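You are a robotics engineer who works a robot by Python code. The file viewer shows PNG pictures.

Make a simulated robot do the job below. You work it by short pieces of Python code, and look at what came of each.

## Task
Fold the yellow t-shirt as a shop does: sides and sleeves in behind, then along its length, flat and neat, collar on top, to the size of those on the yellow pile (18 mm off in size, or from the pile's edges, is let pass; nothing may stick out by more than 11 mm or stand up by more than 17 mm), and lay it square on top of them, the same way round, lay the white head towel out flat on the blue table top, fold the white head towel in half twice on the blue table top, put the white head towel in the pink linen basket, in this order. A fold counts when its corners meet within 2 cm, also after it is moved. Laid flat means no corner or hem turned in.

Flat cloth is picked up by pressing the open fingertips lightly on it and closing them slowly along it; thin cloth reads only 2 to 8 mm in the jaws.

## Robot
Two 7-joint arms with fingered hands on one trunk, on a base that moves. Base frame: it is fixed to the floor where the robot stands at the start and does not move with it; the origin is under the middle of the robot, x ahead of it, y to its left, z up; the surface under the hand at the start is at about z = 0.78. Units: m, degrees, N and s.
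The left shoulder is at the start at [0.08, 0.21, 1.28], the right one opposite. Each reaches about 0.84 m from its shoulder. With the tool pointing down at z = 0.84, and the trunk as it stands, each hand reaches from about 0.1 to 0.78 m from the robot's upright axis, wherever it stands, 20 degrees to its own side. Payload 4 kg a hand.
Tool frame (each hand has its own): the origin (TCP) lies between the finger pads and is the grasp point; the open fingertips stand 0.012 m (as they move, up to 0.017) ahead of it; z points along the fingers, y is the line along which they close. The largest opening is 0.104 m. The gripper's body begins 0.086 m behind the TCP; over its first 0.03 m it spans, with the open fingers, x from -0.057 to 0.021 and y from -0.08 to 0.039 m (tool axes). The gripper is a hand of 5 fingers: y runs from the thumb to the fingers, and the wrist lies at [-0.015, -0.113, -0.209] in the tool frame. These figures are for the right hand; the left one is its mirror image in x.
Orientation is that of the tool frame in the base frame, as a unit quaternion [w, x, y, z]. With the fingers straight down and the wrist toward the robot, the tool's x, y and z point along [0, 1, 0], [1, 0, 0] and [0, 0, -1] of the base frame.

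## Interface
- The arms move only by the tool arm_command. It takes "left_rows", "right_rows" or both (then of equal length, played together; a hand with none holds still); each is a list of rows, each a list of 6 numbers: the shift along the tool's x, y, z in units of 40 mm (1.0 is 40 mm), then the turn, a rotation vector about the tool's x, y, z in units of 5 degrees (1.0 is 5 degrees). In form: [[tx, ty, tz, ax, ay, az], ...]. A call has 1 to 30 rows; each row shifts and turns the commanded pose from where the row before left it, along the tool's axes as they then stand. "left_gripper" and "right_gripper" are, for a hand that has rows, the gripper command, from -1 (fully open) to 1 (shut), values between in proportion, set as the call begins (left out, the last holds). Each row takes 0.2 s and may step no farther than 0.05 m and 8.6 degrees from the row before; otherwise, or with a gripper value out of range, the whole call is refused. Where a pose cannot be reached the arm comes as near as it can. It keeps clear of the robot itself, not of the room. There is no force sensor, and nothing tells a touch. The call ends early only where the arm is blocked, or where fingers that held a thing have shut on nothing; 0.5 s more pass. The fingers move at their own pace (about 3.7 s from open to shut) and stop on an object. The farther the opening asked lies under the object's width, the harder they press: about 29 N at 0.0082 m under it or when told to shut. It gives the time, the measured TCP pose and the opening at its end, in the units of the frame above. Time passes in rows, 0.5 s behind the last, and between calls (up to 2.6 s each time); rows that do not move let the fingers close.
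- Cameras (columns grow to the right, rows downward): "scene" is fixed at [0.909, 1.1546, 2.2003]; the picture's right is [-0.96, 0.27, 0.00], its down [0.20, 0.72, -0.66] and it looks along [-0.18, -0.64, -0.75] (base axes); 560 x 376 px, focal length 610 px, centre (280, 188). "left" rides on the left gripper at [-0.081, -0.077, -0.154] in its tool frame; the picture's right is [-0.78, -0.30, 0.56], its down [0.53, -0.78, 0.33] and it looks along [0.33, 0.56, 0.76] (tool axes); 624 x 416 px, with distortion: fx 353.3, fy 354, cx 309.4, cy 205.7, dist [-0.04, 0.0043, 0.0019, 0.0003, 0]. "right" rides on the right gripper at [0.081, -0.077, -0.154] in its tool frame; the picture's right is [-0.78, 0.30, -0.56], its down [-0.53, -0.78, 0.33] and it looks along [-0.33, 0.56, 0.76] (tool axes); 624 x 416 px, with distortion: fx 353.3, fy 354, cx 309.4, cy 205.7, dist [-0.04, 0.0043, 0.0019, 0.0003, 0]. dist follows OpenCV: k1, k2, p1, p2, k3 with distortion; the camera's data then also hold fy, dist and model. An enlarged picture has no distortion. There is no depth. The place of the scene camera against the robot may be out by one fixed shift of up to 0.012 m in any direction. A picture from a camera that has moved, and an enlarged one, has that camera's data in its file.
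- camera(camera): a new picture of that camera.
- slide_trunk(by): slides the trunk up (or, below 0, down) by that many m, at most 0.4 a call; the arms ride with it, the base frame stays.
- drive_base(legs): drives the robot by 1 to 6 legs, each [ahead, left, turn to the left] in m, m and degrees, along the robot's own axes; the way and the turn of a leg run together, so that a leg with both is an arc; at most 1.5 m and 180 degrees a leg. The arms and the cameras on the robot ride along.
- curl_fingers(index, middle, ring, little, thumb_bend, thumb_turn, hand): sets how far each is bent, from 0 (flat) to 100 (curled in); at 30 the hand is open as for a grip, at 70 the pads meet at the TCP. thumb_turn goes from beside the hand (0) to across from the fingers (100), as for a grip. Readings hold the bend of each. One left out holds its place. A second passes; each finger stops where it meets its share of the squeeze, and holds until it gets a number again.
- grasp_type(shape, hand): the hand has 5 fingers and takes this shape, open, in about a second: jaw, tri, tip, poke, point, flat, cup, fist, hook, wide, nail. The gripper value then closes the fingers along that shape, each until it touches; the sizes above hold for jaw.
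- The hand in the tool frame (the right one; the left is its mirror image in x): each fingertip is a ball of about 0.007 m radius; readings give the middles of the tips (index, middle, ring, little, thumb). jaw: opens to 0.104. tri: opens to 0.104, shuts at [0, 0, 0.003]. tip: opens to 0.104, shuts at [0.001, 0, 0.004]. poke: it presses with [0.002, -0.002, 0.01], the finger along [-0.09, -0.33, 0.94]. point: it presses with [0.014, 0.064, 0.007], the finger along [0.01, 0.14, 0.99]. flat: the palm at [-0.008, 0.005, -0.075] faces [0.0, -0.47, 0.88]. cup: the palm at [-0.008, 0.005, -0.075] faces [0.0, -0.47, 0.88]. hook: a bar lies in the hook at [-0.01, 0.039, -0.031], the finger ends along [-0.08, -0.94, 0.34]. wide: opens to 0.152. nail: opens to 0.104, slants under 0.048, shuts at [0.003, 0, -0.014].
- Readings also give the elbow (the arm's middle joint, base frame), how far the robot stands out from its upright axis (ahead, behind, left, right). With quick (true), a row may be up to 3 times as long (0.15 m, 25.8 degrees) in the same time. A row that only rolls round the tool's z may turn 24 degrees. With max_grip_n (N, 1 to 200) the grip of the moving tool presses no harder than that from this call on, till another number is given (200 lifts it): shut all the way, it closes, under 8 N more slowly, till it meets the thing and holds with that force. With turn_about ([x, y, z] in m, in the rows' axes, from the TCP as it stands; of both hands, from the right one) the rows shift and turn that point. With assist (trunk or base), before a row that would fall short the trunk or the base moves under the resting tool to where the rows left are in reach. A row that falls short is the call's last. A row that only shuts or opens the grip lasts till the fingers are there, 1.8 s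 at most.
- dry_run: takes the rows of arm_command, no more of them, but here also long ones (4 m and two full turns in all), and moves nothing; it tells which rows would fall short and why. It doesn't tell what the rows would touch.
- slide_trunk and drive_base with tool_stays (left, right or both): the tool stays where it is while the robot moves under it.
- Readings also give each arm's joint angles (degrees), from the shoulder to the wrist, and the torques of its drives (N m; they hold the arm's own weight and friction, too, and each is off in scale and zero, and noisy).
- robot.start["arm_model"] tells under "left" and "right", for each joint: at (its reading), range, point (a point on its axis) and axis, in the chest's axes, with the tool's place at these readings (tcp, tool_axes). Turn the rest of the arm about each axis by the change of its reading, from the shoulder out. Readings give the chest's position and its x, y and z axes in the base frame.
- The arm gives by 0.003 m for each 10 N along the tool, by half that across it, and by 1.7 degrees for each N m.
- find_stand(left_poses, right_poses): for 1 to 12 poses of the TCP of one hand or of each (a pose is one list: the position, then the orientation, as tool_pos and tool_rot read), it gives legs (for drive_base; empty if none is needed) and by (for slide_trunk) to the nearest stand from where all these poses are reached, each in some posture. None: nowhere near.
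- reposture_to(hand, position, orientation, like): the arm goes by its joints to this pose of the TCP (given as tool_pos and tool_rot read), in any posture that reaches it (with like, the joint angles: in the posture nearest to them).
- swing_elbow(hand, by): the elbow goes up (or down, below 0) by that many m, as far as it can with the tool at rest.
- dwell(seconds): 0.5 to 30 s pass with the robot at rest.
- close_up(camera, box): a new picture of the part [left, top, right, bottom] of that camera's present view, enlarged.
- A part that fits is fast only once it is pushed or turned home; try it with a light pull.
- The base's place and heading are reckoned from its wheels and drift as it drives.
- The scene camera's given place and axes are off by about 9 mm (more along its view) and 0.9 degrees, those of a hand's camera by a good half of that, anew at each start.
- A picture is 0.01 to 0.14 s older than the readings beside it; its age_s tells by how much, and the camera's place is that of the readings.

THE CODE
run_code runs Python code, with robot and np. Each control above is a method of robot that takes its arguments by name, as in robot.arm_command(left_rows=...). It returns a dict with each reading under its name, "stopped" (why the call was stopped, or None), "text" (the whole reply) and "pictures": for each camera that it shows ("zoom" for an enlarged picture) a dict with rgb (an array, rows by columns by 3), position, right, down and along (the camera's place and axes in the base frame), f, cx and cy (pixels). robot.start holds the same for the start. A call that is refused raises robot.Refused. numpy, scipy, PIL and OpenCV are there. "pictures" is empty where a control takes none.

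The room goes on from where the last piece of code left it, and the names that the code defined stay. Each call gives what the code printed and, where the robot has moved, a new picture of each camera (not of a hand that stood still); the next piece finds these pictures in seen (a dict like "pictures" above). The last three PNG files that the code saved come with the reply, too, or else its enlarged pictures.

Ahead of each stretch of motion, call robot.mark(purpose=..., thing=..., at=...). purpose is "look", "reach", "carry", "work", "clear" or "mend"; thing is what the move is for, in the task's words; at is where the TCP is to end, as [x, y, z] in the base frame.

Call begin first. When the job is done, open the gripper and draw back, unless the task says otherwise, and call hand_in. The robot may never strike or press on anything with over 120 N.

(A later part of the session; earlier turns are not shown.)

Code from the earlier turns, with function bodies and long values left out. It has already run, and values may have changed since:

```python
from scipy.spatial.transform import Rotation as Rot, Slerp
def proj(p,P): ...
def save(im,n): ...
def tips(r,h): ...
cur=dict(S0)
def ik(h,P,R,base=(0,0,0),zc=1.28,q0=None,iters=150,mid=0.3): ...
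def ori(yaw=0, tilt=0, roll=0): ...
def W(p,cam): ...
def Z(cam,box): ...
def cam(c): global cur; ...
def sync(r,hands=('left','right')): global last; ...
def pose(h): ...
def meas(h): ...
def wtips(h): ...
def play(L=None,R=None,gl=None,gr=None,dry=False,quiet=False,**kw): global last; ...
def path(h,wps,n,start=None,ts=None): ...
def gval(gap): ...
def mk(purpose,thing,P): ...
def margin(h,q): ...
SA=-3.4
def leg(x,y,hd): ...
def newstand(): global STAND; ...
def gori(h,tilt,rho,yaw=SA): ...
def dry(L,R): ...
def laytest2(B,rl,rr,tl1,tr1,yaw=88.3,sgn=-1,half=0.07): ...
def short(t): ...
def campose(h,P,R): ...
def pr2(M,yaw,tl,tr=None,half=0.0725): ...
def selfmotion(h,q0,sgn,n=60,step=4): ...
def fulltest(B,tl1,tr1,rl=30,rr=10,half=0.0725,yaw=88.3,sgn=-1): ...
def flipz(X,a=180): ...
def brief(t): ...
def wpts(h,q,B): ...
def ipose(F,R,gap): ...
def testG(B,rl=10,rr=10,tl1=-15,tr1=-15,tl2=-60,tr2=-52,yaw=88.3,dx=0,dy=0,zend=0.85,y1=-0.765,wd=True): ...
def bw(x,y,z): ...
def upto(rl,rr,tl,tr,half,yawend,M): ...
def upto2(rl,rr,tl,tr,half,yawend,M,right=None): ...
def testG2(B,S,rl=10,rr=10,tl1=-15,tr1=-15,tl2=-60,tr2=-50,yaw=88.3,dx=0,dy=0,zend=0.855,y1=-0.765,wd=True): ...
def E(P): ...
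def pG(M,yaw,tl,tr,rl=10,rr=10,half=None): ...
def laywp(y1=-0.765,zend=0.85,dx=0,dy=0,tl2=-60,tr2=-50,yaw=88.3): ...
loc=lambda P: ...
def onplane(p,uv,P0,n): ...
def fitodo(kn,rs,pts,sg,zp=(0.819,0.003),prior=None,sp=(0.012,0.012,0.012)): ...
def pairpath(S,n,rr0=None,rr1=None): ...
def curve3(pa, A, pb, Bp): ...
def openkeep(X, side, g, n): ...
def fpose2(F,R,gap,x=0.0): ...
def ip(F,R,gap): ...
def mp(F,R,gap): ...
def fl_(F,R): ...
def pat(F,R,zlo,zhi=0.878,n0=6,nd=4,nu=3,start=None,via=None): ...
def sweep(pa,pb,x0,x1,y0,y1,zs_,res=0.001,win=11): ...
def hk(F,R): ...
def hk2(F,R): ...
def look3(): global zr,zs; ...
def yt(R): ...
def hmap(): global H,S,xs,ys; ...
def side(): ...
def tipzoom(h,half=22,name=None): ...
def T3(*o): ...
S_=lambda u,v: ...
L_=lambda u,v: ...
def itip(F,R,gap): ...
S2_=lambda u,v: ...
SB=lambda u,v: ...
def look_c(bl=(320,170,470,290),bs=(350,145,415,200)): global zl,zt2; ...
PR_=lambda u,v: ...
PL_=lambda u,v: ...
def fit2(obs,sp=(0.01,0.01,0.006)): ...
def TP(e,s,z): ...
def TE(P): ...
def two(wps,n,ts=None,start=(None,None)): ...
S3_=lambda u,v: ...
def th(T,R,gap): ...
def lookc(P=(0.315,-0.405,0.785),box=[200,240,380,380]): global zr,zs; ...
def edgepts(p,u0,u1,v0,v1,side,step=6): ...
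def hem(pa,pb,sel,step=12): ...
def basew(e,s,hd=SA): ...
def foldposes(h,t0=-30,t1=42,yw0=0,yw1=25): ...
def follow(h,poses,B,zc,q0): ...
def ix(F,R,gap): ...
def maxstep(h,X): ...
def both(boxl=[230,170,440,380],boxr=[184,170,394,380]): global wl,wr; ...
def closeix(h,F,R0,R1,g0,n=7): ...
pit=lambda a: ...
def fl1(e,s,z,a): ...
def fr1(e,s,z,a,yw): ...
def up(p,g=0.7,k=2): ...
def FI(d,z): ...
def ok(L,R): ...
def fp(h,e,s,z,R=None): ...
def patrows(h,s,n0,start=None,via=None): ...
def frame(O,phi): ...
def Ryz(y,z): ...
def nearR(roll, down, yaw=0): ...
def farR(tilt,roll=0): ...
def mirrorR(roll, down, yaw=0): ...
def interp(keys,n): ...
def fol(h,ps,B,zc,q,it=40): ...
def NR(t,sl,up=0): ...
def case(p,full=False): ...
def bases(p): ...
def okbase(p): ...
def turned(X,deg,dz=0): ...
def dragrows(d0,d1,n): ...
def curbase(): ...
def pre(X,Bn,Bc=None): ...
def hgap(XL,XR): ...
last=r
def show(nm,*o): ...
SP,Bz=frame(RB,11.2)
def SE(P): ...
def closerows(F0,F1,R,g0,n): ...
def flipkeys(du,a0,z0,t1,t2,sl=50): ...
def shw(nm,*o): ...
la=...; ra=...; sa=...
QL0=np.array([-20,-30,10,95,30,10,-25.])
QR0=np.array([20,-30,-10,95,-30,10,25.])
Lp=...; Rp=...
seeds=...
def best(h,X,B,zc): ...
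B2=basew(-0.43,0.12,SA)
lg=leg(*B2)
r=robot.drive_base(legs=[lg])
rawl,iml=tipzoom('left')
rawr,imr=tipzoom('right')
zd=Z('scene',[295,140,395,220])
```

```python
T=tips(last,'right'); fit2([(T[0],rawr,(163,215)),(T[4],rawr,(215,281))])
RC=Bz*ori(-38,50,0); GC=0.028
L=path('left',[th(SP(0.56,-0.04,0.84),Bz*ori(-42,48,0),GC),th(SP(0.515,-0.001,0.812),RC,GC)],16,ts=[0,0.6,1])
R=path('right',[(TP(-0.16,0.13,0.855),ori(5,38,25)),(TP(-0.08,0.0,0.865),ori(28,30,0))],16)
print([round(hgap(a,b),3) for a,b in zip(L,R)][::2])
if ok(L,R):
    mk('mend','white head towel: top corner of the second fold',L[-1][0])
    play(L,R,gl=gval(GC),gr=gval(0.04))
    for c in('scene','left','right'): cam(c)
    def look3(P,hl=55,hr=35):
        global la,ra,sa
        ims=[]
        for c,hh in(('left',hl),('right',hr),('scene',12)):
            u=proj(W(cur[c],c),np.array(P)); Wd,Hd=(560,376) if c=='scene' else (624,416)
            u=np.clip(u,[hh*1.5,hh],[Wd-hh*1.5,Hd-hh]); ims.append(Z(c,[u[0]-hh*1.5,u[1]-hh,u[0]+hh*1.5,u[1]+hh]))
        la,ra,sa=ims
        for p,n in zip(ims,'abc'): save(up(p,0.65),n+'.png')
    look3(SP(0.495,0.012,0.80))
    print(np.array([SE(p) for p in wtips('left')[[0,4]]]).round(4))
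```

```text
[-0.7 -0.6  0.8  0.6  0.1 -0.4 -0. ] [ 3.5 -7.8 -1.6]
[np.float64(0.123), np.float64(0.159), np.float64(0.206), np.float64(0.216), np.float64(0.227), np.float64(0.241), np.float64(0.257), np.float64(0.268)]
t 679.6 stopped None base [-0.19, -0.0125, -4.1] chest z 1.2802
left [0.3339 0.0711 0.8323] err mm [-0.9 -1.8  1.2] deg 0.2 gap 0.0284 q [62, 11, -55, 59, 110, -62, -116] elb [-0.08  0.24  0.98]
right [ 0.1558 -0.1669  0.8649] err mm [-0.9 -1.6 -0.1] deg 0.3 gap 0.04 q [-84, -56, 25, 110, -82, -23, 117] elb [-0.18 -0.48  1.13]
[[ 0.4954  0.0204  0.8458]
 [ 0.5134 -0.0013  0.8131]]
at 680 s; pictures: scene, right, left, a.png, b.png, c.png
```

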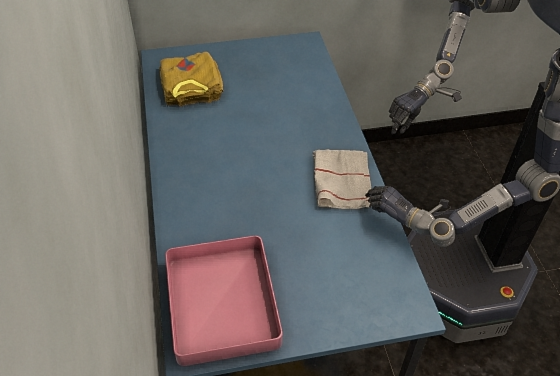

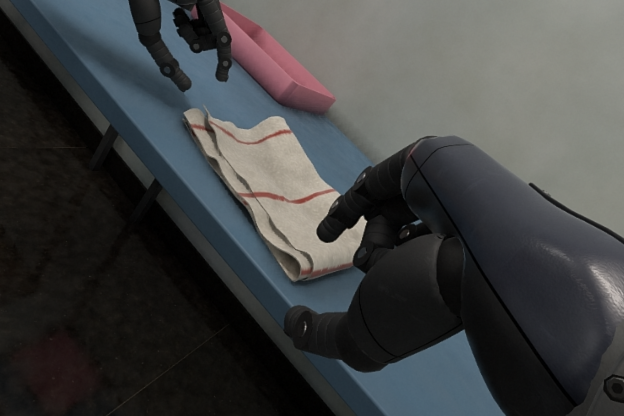

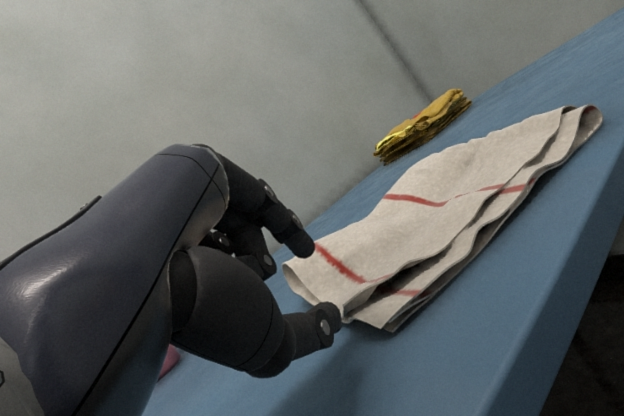

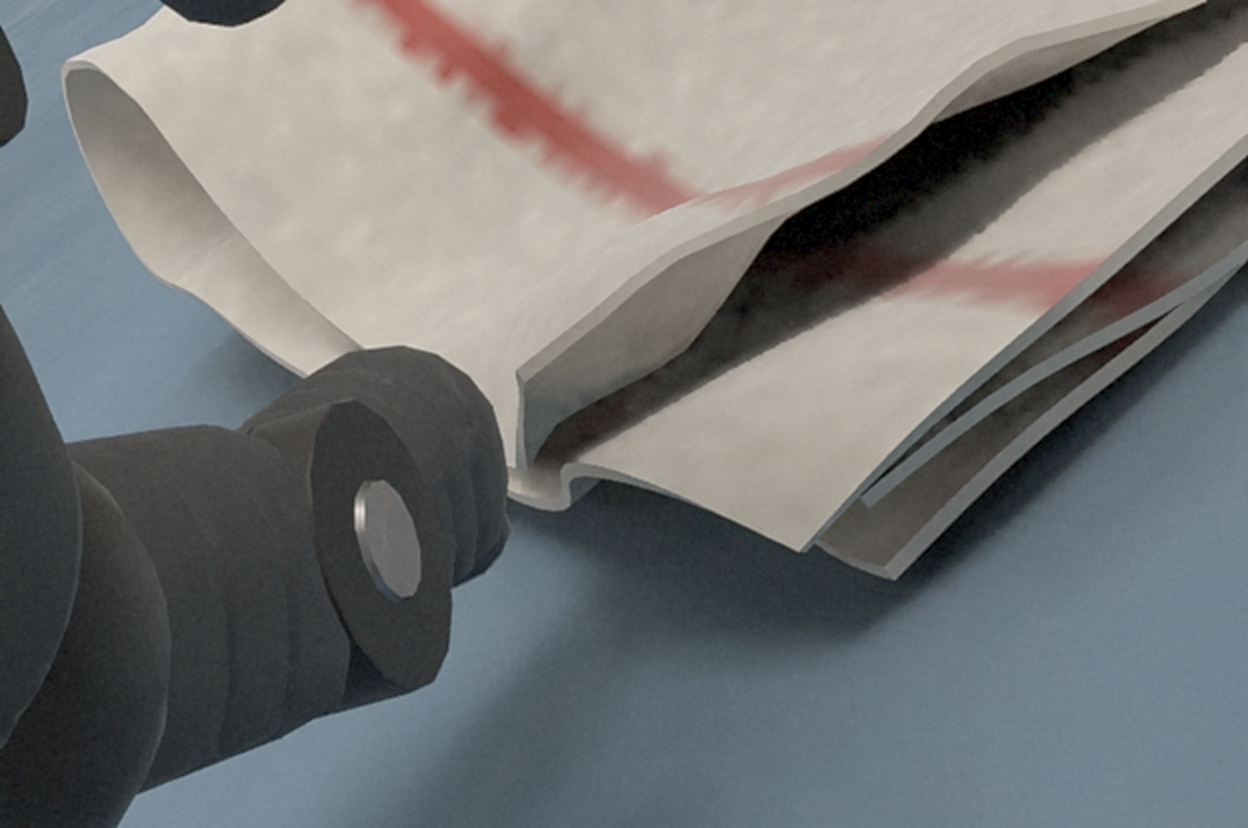

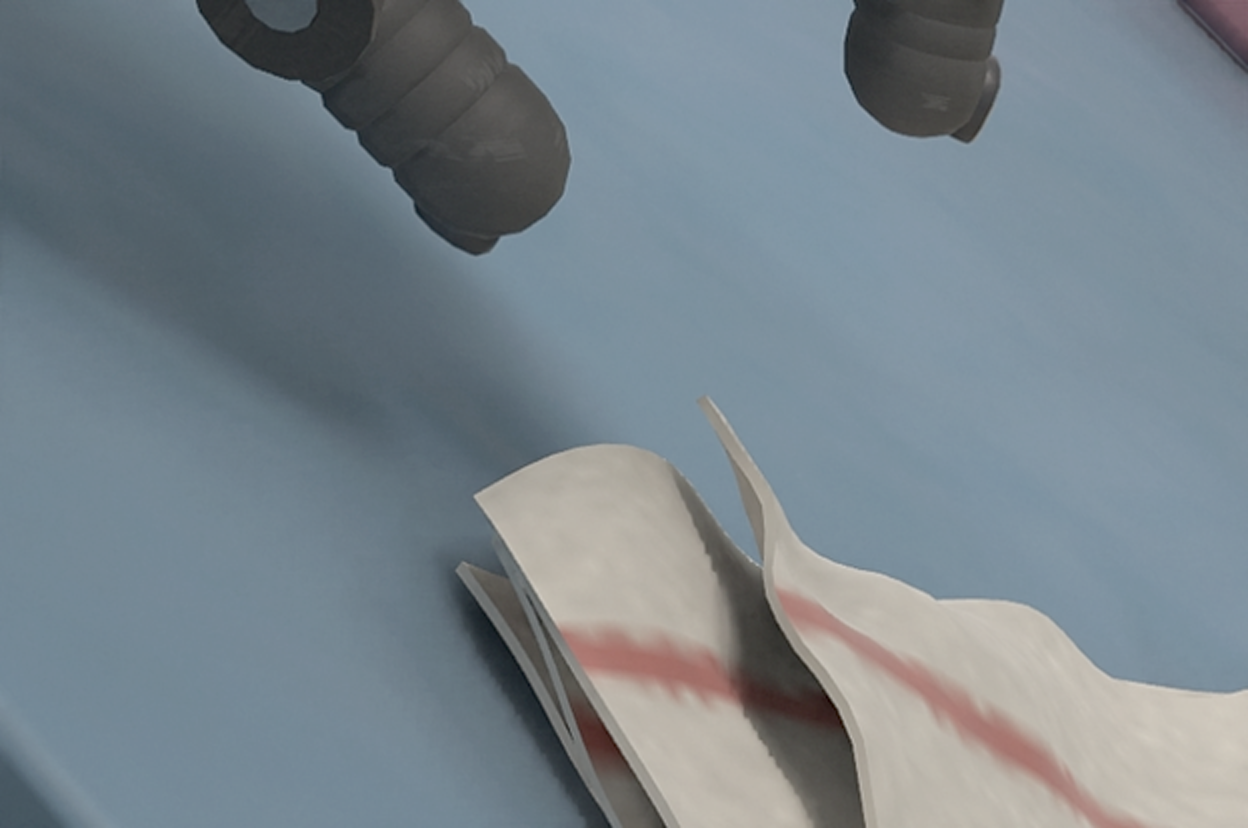

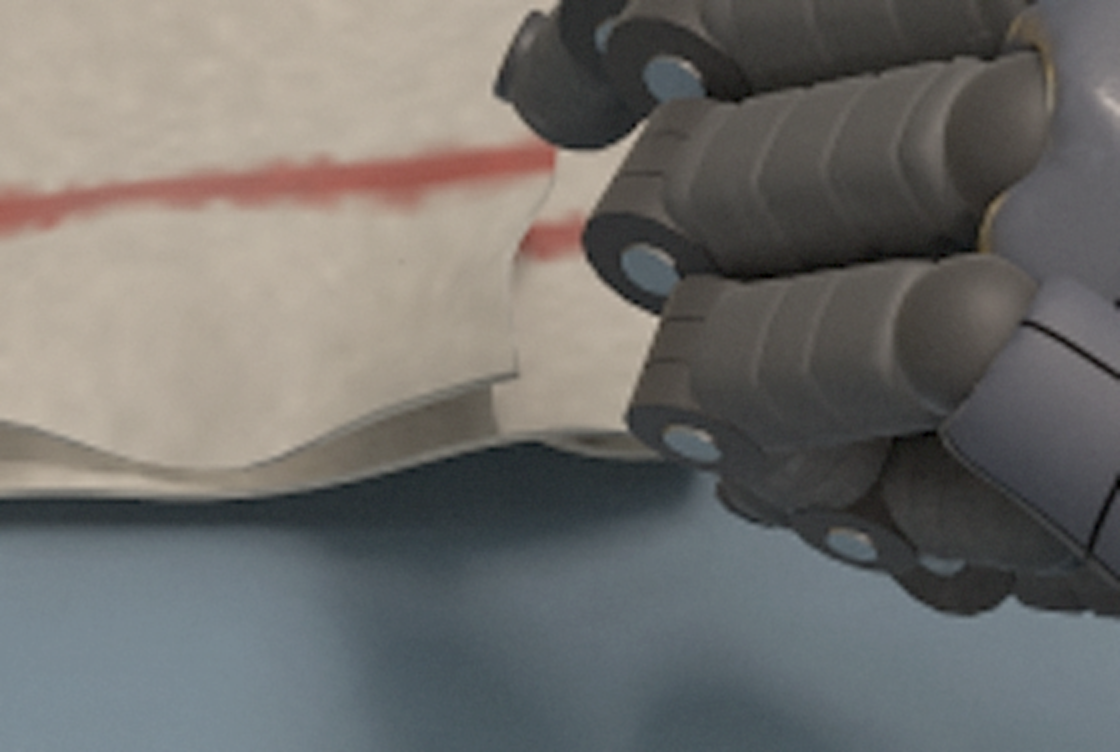

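```python
print(proj(la,wtips('left')[4])*2,proj(ra,wtips('left')[4])*2)
shw('ball',(la,(398,458)),(ra,(492,160)))
shw('RO',(la,(521,374)),(ra,(703,398)),(sa,(517,376))); shw('RO',(la,(521,374)),(ra,(703,398)))
shw('RI',(la,(803,549)),(ra,(476,496))); shw('LB',(la,(892,575)),(ra,(460,568))); shw('LT',(la,(866,502)),(ra,(494,540)))
shw('outer stripe',(la,(880,145)),(ra,(772,598))); shw('inner stripe',(la,(1075,290)),(ra,(566,645)))
for P,e_ in curve3(ra,np.array([(540,458),(605,444),(660,458)])/2,la,np.array([(803,549),(720,512),(640,480),(580,464),(562,475),(560,500)])/2): print('inner end hem',SE(P).round(4),e_)
```

```text
[405.49791758 469.96609284] [504.45216481 169.3307449 ]
ball [ 0.5135 -0.0028  0.8141] [0.5 0.5]
RO [0.4976 0.0198 0.8045] [0.5 0.5 0.1]
RO [0.4976 0.02   0.8044] [0.5 0.5]
RI [ 0.4938 -0.001   0.7888] [0.3 0.3]
LB [ 0.4897 -0.0016  0.783 ] [0.4 0.4]
LT [ 0.488  -0.0015  0.788 ] [0.5 0.5]
outer stripe [0.4659 0.0104 0.8021] [0.3 0.3]
inner stripe [ 0.4673 -0.0065  0.7909] [0.4 0.4]
inner end hem [0.4959 0.005  0.7933] 0.0
inner end hem [0.4975 0.0123 0.796 ] 0.0
inner end hem [0.5007 0.0223 0.7944] 0.0
at 680 s; pictures: none, as the robot has not moved
```

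```python
L=path('left',[th(SP(0.503,0.008,0.8015),RC,GC),th(SP(0.498,0.015,0.7995),RC,GC),th(SP(0.4935,0.022,0.801),RC,GC),th(SP(0.489,0.028,0.8035),RC,GC)],10)
if ok(L,None):
    play(L,None)
    for c in('scene','left','right'): cam(c)
    look3(SP(0.49,0.02,0.805))
    print(np.array([SE(p) for p in wtips('left')[[0,4]]]).round(4))
```

```text
t 681.9 stopped None base [-0.19, -0.0125, -4.1] chest z 1.2802
left [0.3558 0.0389 0.8238] err mm [-0.5 -1.5  1.2] deg 0.2 gap 0.0284 q [49, 15, -53, 54, 120, -55, -120] elb [-0.06  0.25  0.99]
[[0.4698 0.0498 0.8373]
 [0.4877 0.028  0.8047]]
at 682 s; pictures: scene, left, a.png, b.png, c.png
```

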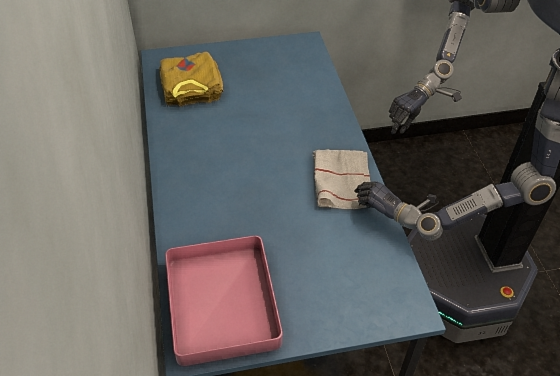

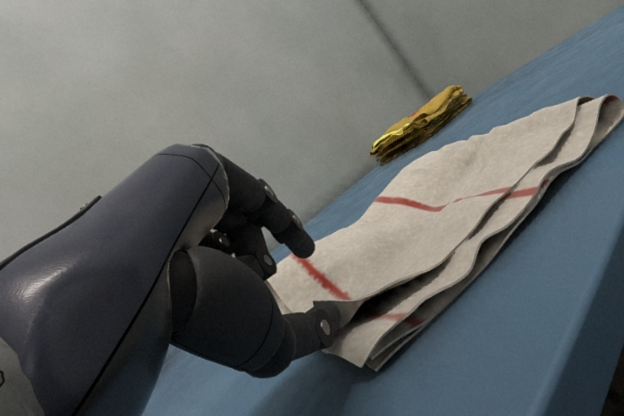

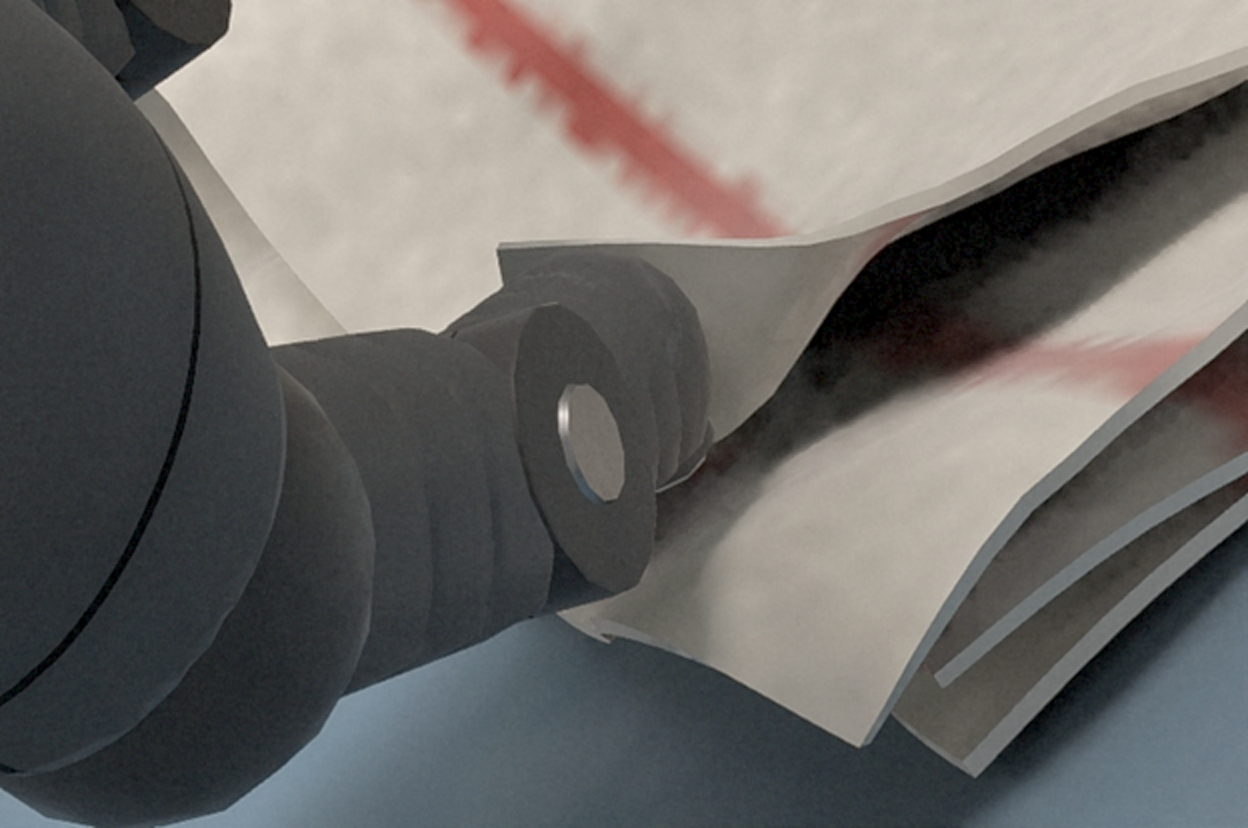

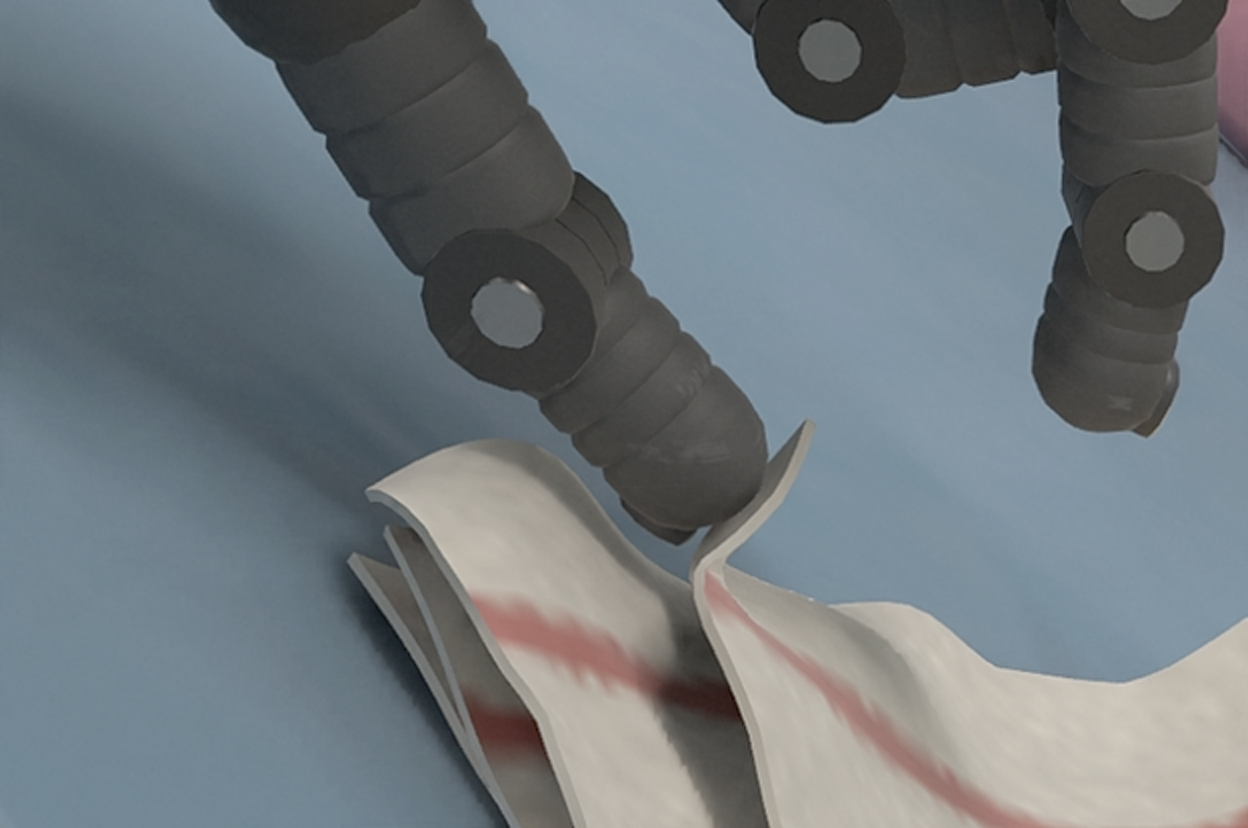

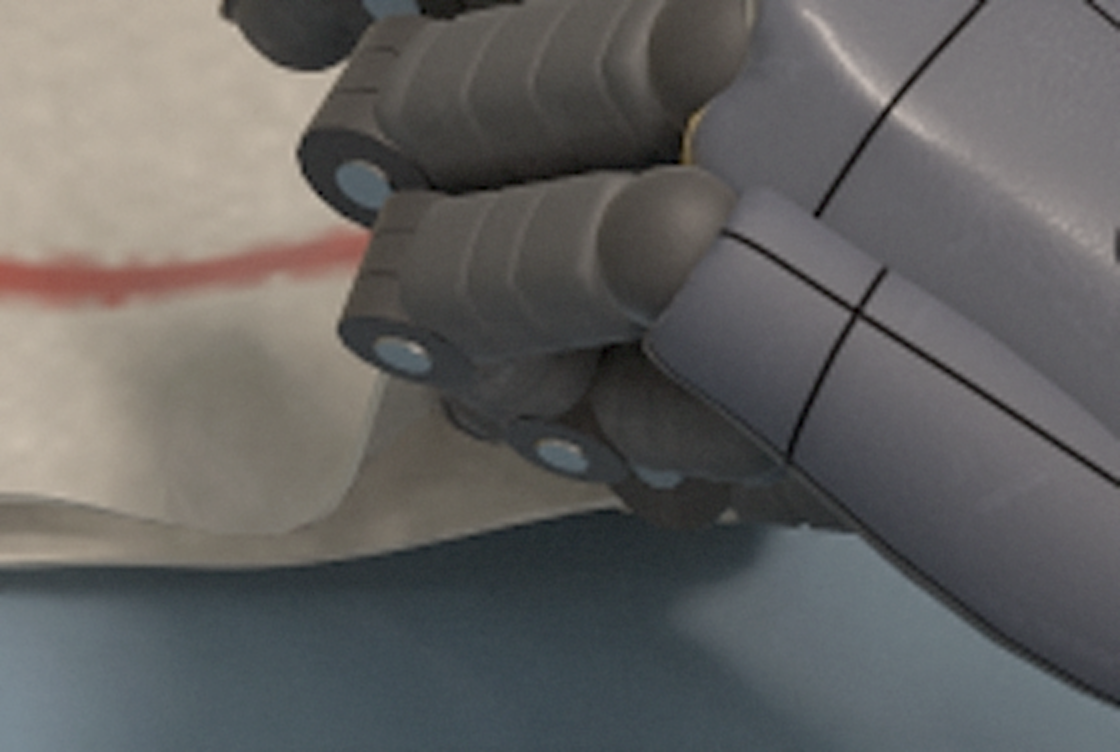

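```python
P_,R_=meas('left')
B_=shw('ball',(la,(600,358)),(ra,(688,452)))
for nm,a,b in(('tip',(498,245),(809,421)),('hem bend',(815,243),(712,548)),('stripe',(915,215),(700,580))):
    X=shw(nm,(la,a),(ra,b)); print('    tool rel. thumb ball',R_.inv().apply(X-B_).round(4))
shw('RI',(la,(863,744)),(ra,(367,493))); shw('LB',(la,(973,773)),(ra,(350,558))); shw('LT',(la,(938,683)),(ra,(387,530)))
```

```text
ball [0.4878 0.0253 0.8059] [0.9 0.9]
tip [0.487  0.0358 0.8135] [0.7 0.7]
    tool rel. thumb ball [0.0058 0.0114 0.0017]
hem bend [0.4727 0.0197 0.8042] [0.6 0.6]
    tool rel. thumb ball [-0.0154  0.0018  0.0048]
stripe [0.4674 0.0152 0.803 ] [0.3 0.3]
    tool rel. thumb ball [-0.0224  0.0007  0.0054]
RI [ 0.4937 -0.0006  0.7882] [0.6 0.6]
LB [ 0.4898 -0.0017  0.7829] [0.6 0.6]
LT [ 0.4883 -0.0012  0.7879] [0.6 0.6]
at 682 s; pictures: none, as the robot has not moved
```

```python
RC2=Bz*ori(-38,24,0)
L=path('left',[th(SP(0.4955,0.0315,0.7990),RC2,GC)],6)
if ok(L,None):
    play(L,None)
    for c in('scene','left','right'): cam(c)
    look3(SP(0.49,0.028,0.805))
    print(np.array([SE(p) for p in wtips('left')[[0,4]]]).round(4)); print(proj(la,wtips('left')[4])*2,proj(ra,wtips('left')[4])*2)
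```

```text
t 683.6 stopped None base [-0.19, -0.0125, -4.1] chest z 1.2799
left [0.3652 0.0393 0.8119] err mm [-0.5 -0.8  0.8] deg 0.3 gap 0.0284 q [53, 25, -71, 68, 82, -38, -72] elb [-0.03  0.29  1.  ]
[[0.4699 0.0621 0.8167]
 [0.4949 0.0313 0.7998]]
[600.360439   495.52726633] [616.03131772 438.04804182]
at 684 s; pictures: scene, left, a.png, b.png, c.png
```

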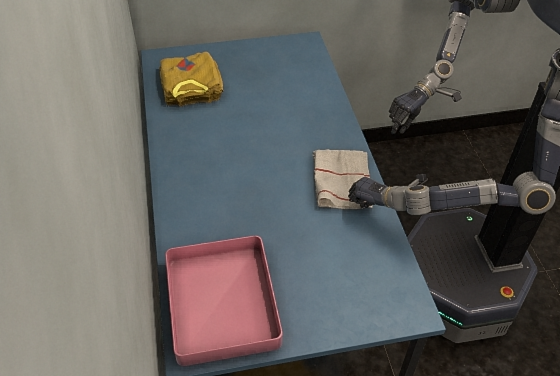

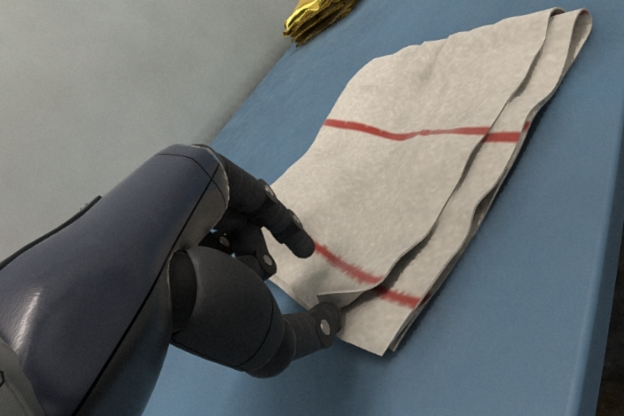

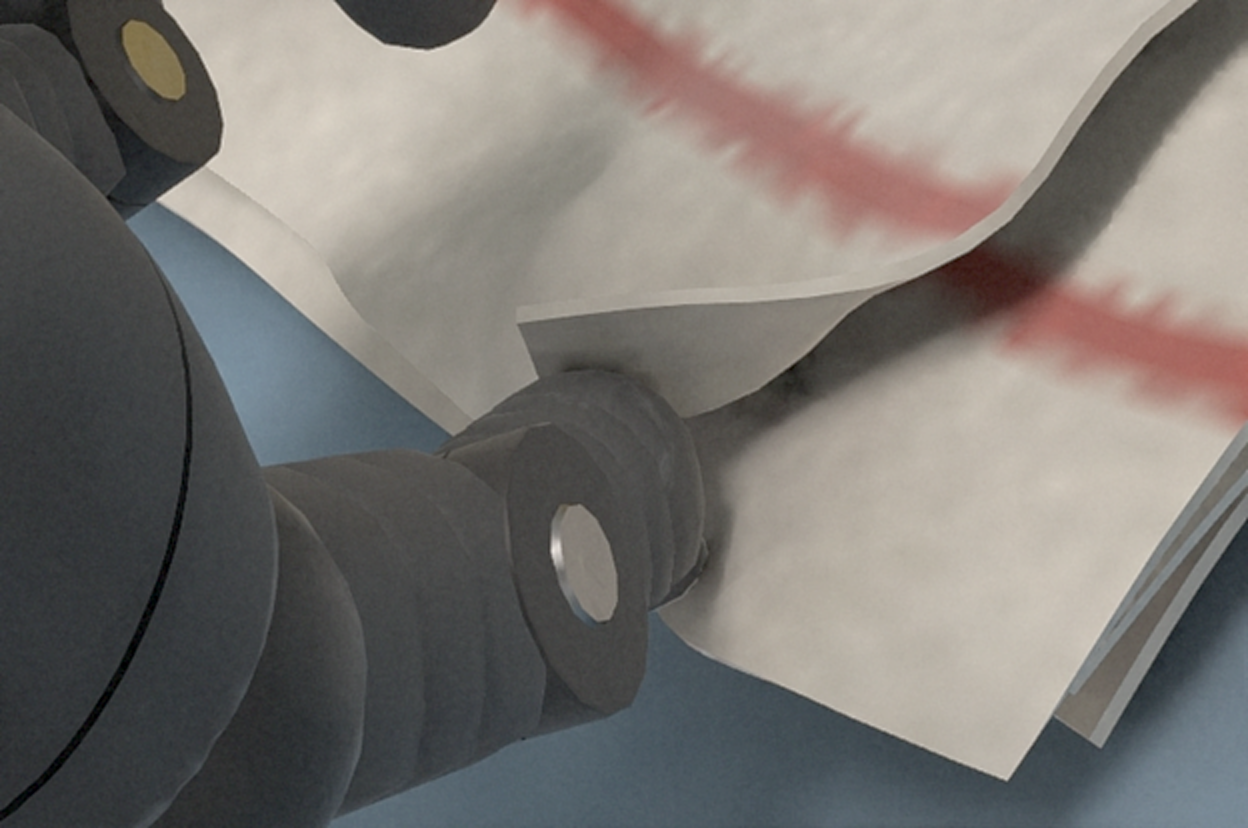

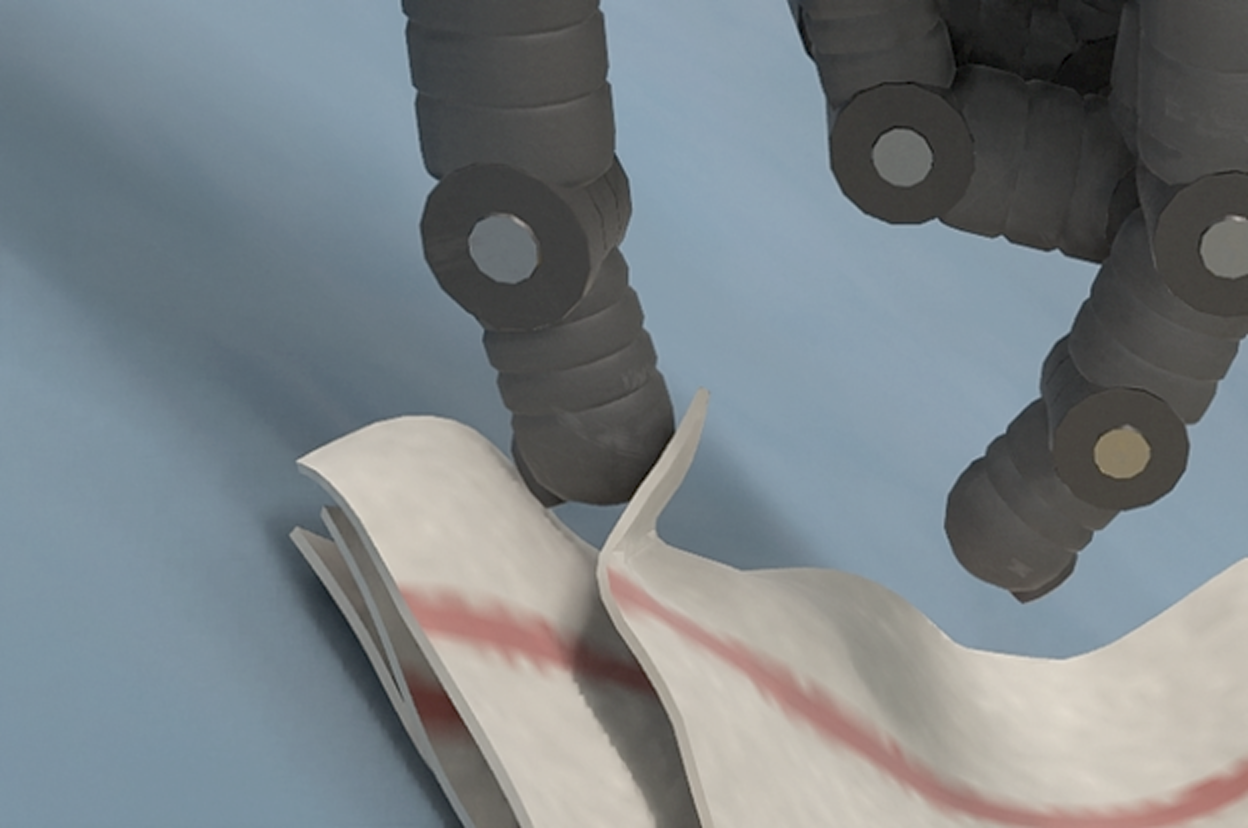

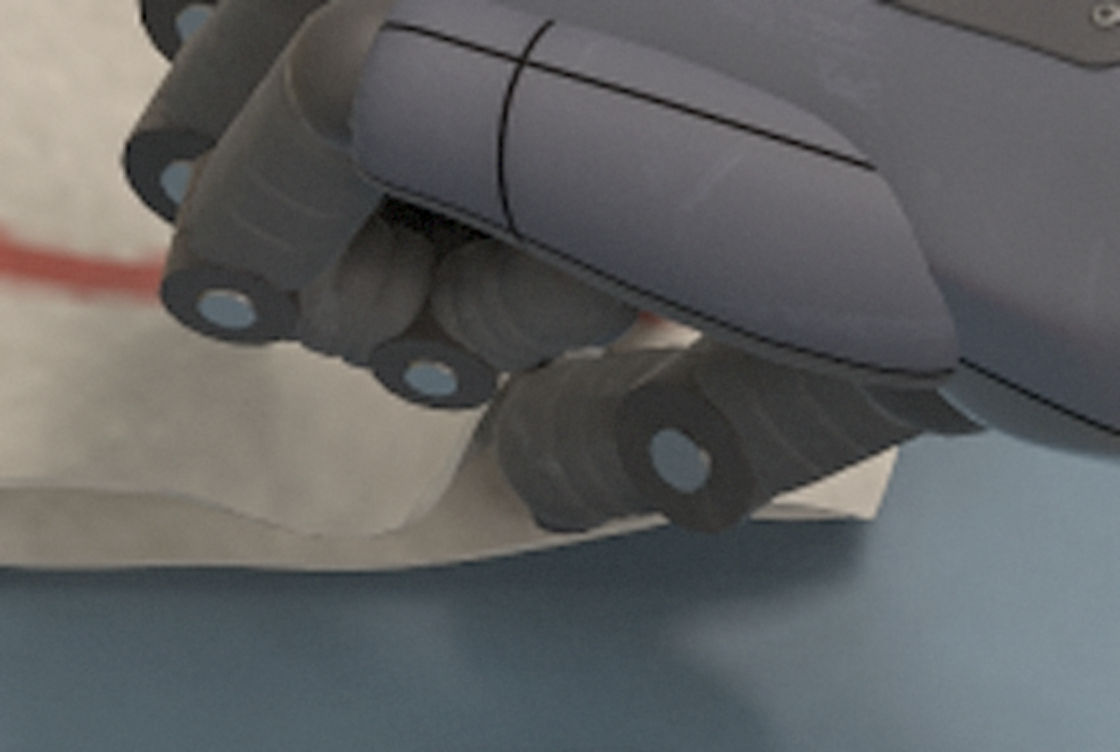

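```python
P_,R_=meas('left')
B_=shw('ball',(la,(594,482)),(ra,(597,428)))
for nm,a,b in(('tip',(518,314),(705,391)),('stripe',(1000,212),(603,572))):
    X=shw(nm,(la,a),(ra,b)); print('    tool rel. thumb ball',R_.inv().apply(X-B_).round(4))
for P,e_ in curve3(la,np.array([(600,304),(700,298),(800,290)])/2,ra,np.array([(705,391),(685,425),(660,465),(630,510),(605,550),(600,572)])/2): print('near hem',R_.inv().apply(P-B_).round(4),e_)
```

```text
ball [0.4948 0.0293 0.8011] [1.2 1.2]
tip [0.489  0.0329 0.8117] [1.1 1.1]
    tool rel. thumb ball [-0.0023  0.0101 -0.0072]
stripe [0.4665 0.0119 0.8011] [1. 1.]
    tool rel. thumb ball [-0.033   0.0034  0.0014]
near hem [-0.0081  0.0088 -0.0076] 0.0
near hem [-0.0136  0.007  -0.0048] 0.0
near hem [-0.0194  0.0051 -0.0022] 0.0
at 684 s; pictures: none, as the robot has not moved
```

```python
RC3=Bz*ori(-38,17,0); S_=Slerp([0,1],Rot.concatenate([RC2,RC3])); Tt=SP(0.4955,0.0315,0.7990)
L=[th(Tt,S_(min(1,(i+1)/3)),GC*(1-min(1,(i+1.5)/5.0))) for i in range(8)]
if ok(L,None):
    play(L,None,gl=1,max_grip_n=6)
    for c in('scene','left','right'): cam(c)
    look3(SP(0.49,0.028,0.805))
    print(np.array([SE(p) for p in wtips('left')[[0,4]]]).round(4))
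```

```text
t 685.7 stopped None base [-0.19, -0.0125, -4.1] chest z 1.2791
left [0.3578 0.0482 0.8057] err mm [-0.6 -1.5  1. ] deg 0.1 gap 0.0 q [53, 28, -76, 70, 73, -39, -58] elb [-0.02  0.31  1.01]
[[0.4847 0.04   0.8034]
 [0.4936 0.0323 0.8015]]
at 686 s; pictures: scene, left, a.png, b.png, c.png
```

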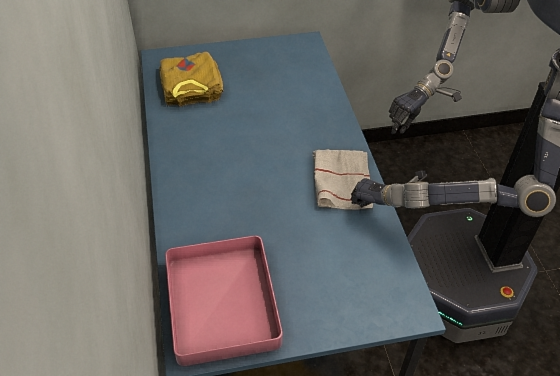

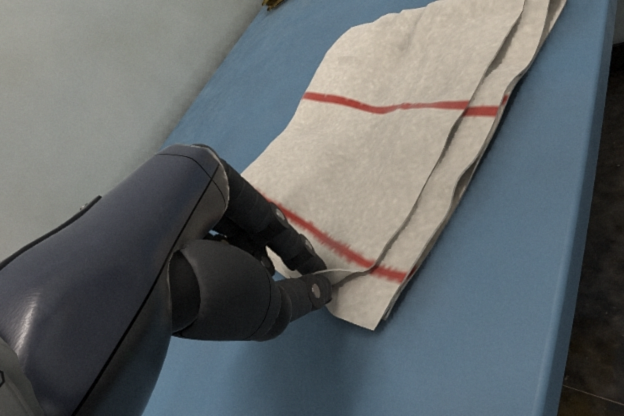

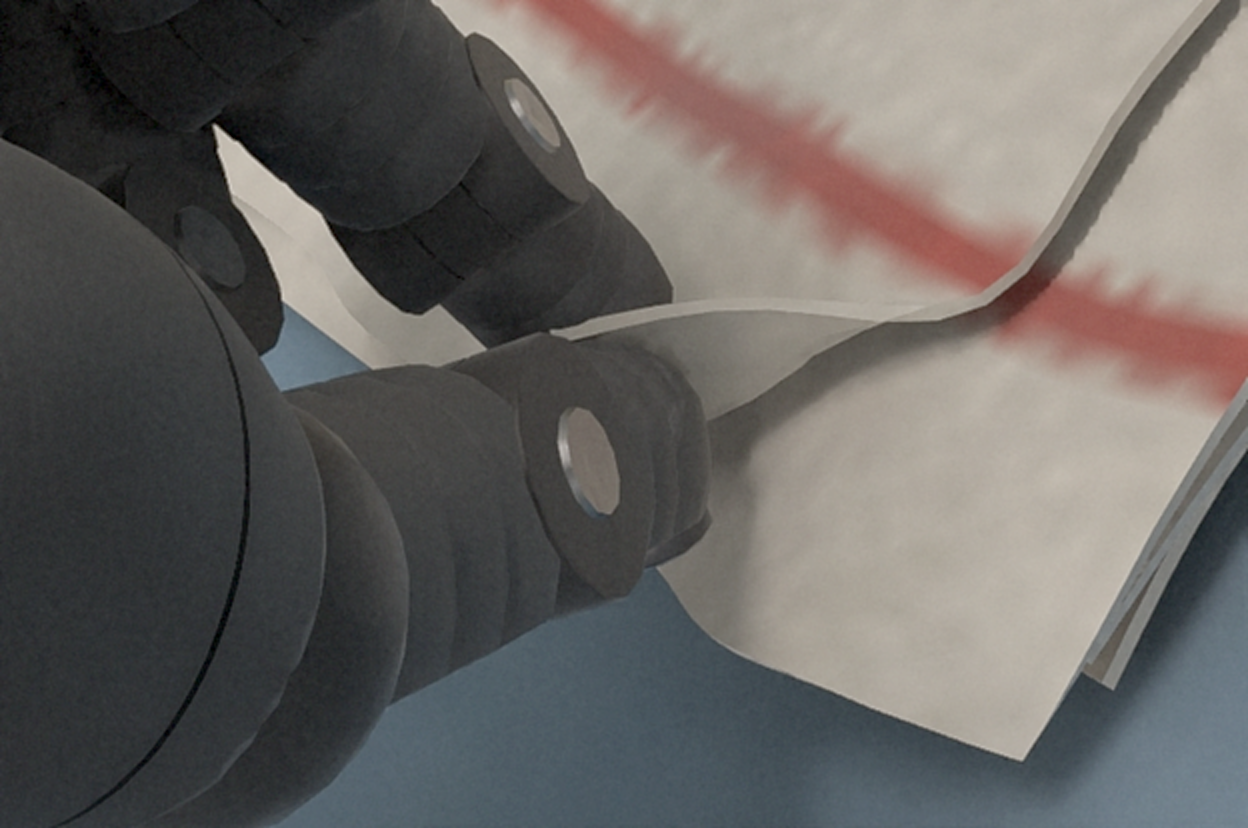

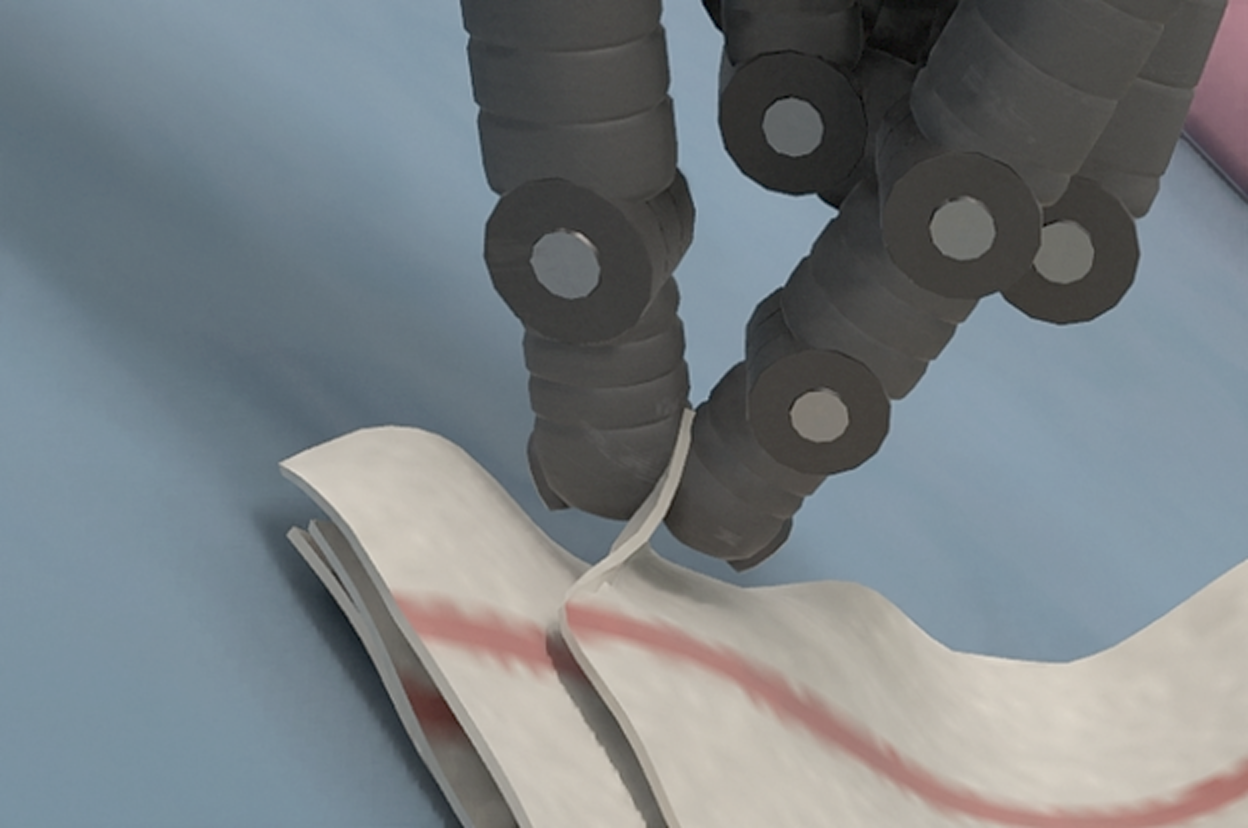

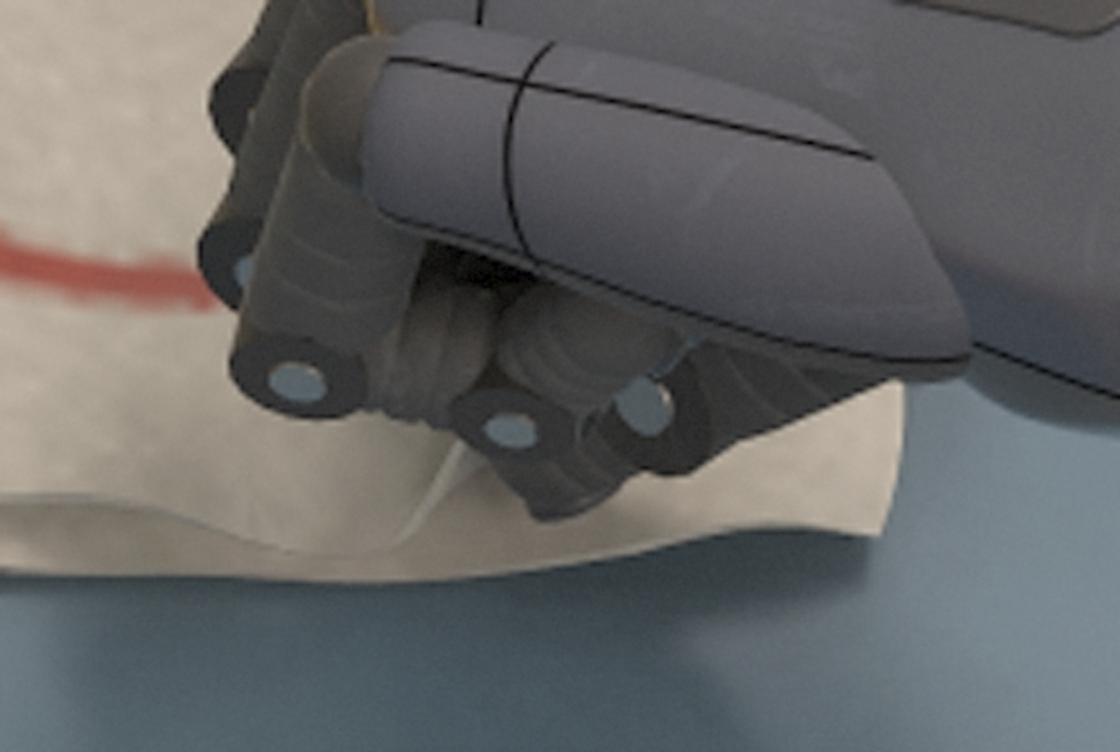

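```python
ENV=[(0,-0.008,0.004,0.008),(0,-0.022,-0.014,0.011),(0,-0.036,-0.045,0.014),(0,-0.045,-0.075,0.02),(0.0,-0.058,-0.105,0.024),(0.035,-0.056,-0.105,0.024),(0.015,-0.081,-0.15,0.042),(0.015,-0.113,-0.209,0.058),(-0.081,-0.077,-0.154,0.028),(0.045,0.0,-0.07,0.018)]
ENV=np.array(ENV)
def tclear(h,X):
    p=X[0]+X[1].apply(ENV[:,:3]*[1 if h=='left' else -1,1,1]); o=[]
    for q_,r_ in zip(p,ENV[:,3]):
        e=TE(q_)[0]; dz=max(q_[2]-0.779,0.755-q_[2],0); de=max(-e,0); o.append(np.hypot(dz,de)-r_)
    return round(min(o),3),int(np.argmin(o))
def cp(C,R): return (np.array(C)-R.apply([-0.002,-0.001,0.0043]),R)
K=[cp(SP(0.488,0.026,0.812),Bz*ori(-38,45,0)),cp(SP(0.486,0.018,0.826),Bz*ori(-36,62,0)),cp(SP(0.480,0.012,0.846),Bz*ori(-33,73,0)),cp(SP(0.458,0.030,0.870),Bz*ori(-31,78,0)),cp(SP(0.478,0.006,0.835),Bz*ori(-31,72,0)),cp(SP(0.485,0.005,0.812),Bz*ori(-31,60,0))]
print([tclear('left',X) for X in K])
L=path('left',K[:4],16,ts=[0,0.3,0.52,0.74,1]); print(min(tclear('left',X) for X in L), ok(L,None))
```

```text
[(np.float64(0.02), 1), (np.float64(0.009), 6), (np.float64(0.004), 6), (np.float64(0.006), 6), (np.float64(0.006), 6), (np.float64(0.013), 1)]
(np.float64(0.004), 6) True
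at 686 s; pictures: scene
```

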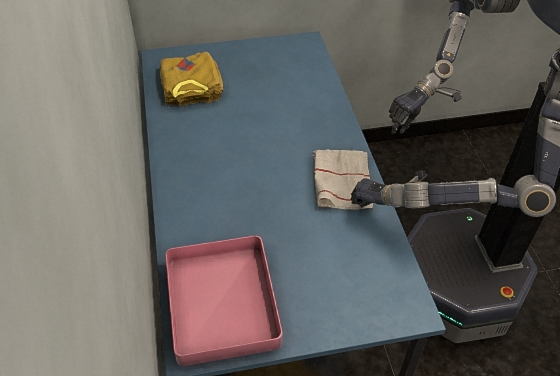

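```python
K=[cp(SP(0.488,0.026,0.812),Bz*ori(-38,45,0)),cp(SP(0.486,0.018,0.826),Bz*ori(-36,59,0)),cp(SP(0.479,0.012,0.846),Bz*ori(-33,69,0))]
L=path('left',K,12,ts=[0,0.4,0.7,1]); print(min(tclear('left',X) for X in L))
if ok(L,None):
    mk('mend','white head towel: draw the top corner onto the others',SP(0.485,0.005,0.812))
    play(L,None)
    for c in('scene','left','right'): cam(c)
    look3(SP(0.48,0.02,0.82),90,65)
    zd=Z('scene',[295,140,395,220]); save(up(zd,0.8),'c.png')
```

```text
(np.float64(0.012), 0)
t 688.4 stopped None base [-0.19, -0.0125, -4.1] chest z 1.2791
left [0.3295 0.0464 0.8491] err mm [-0.9 -1.5  0.6] deg 0.3 gap 0.0 q [51, 10, -50, 47, 138, -71, -139] elb [-0.08  0.23  0.98]
at 688 s; pictures: scene, left, a.png, b.png, c.png
```

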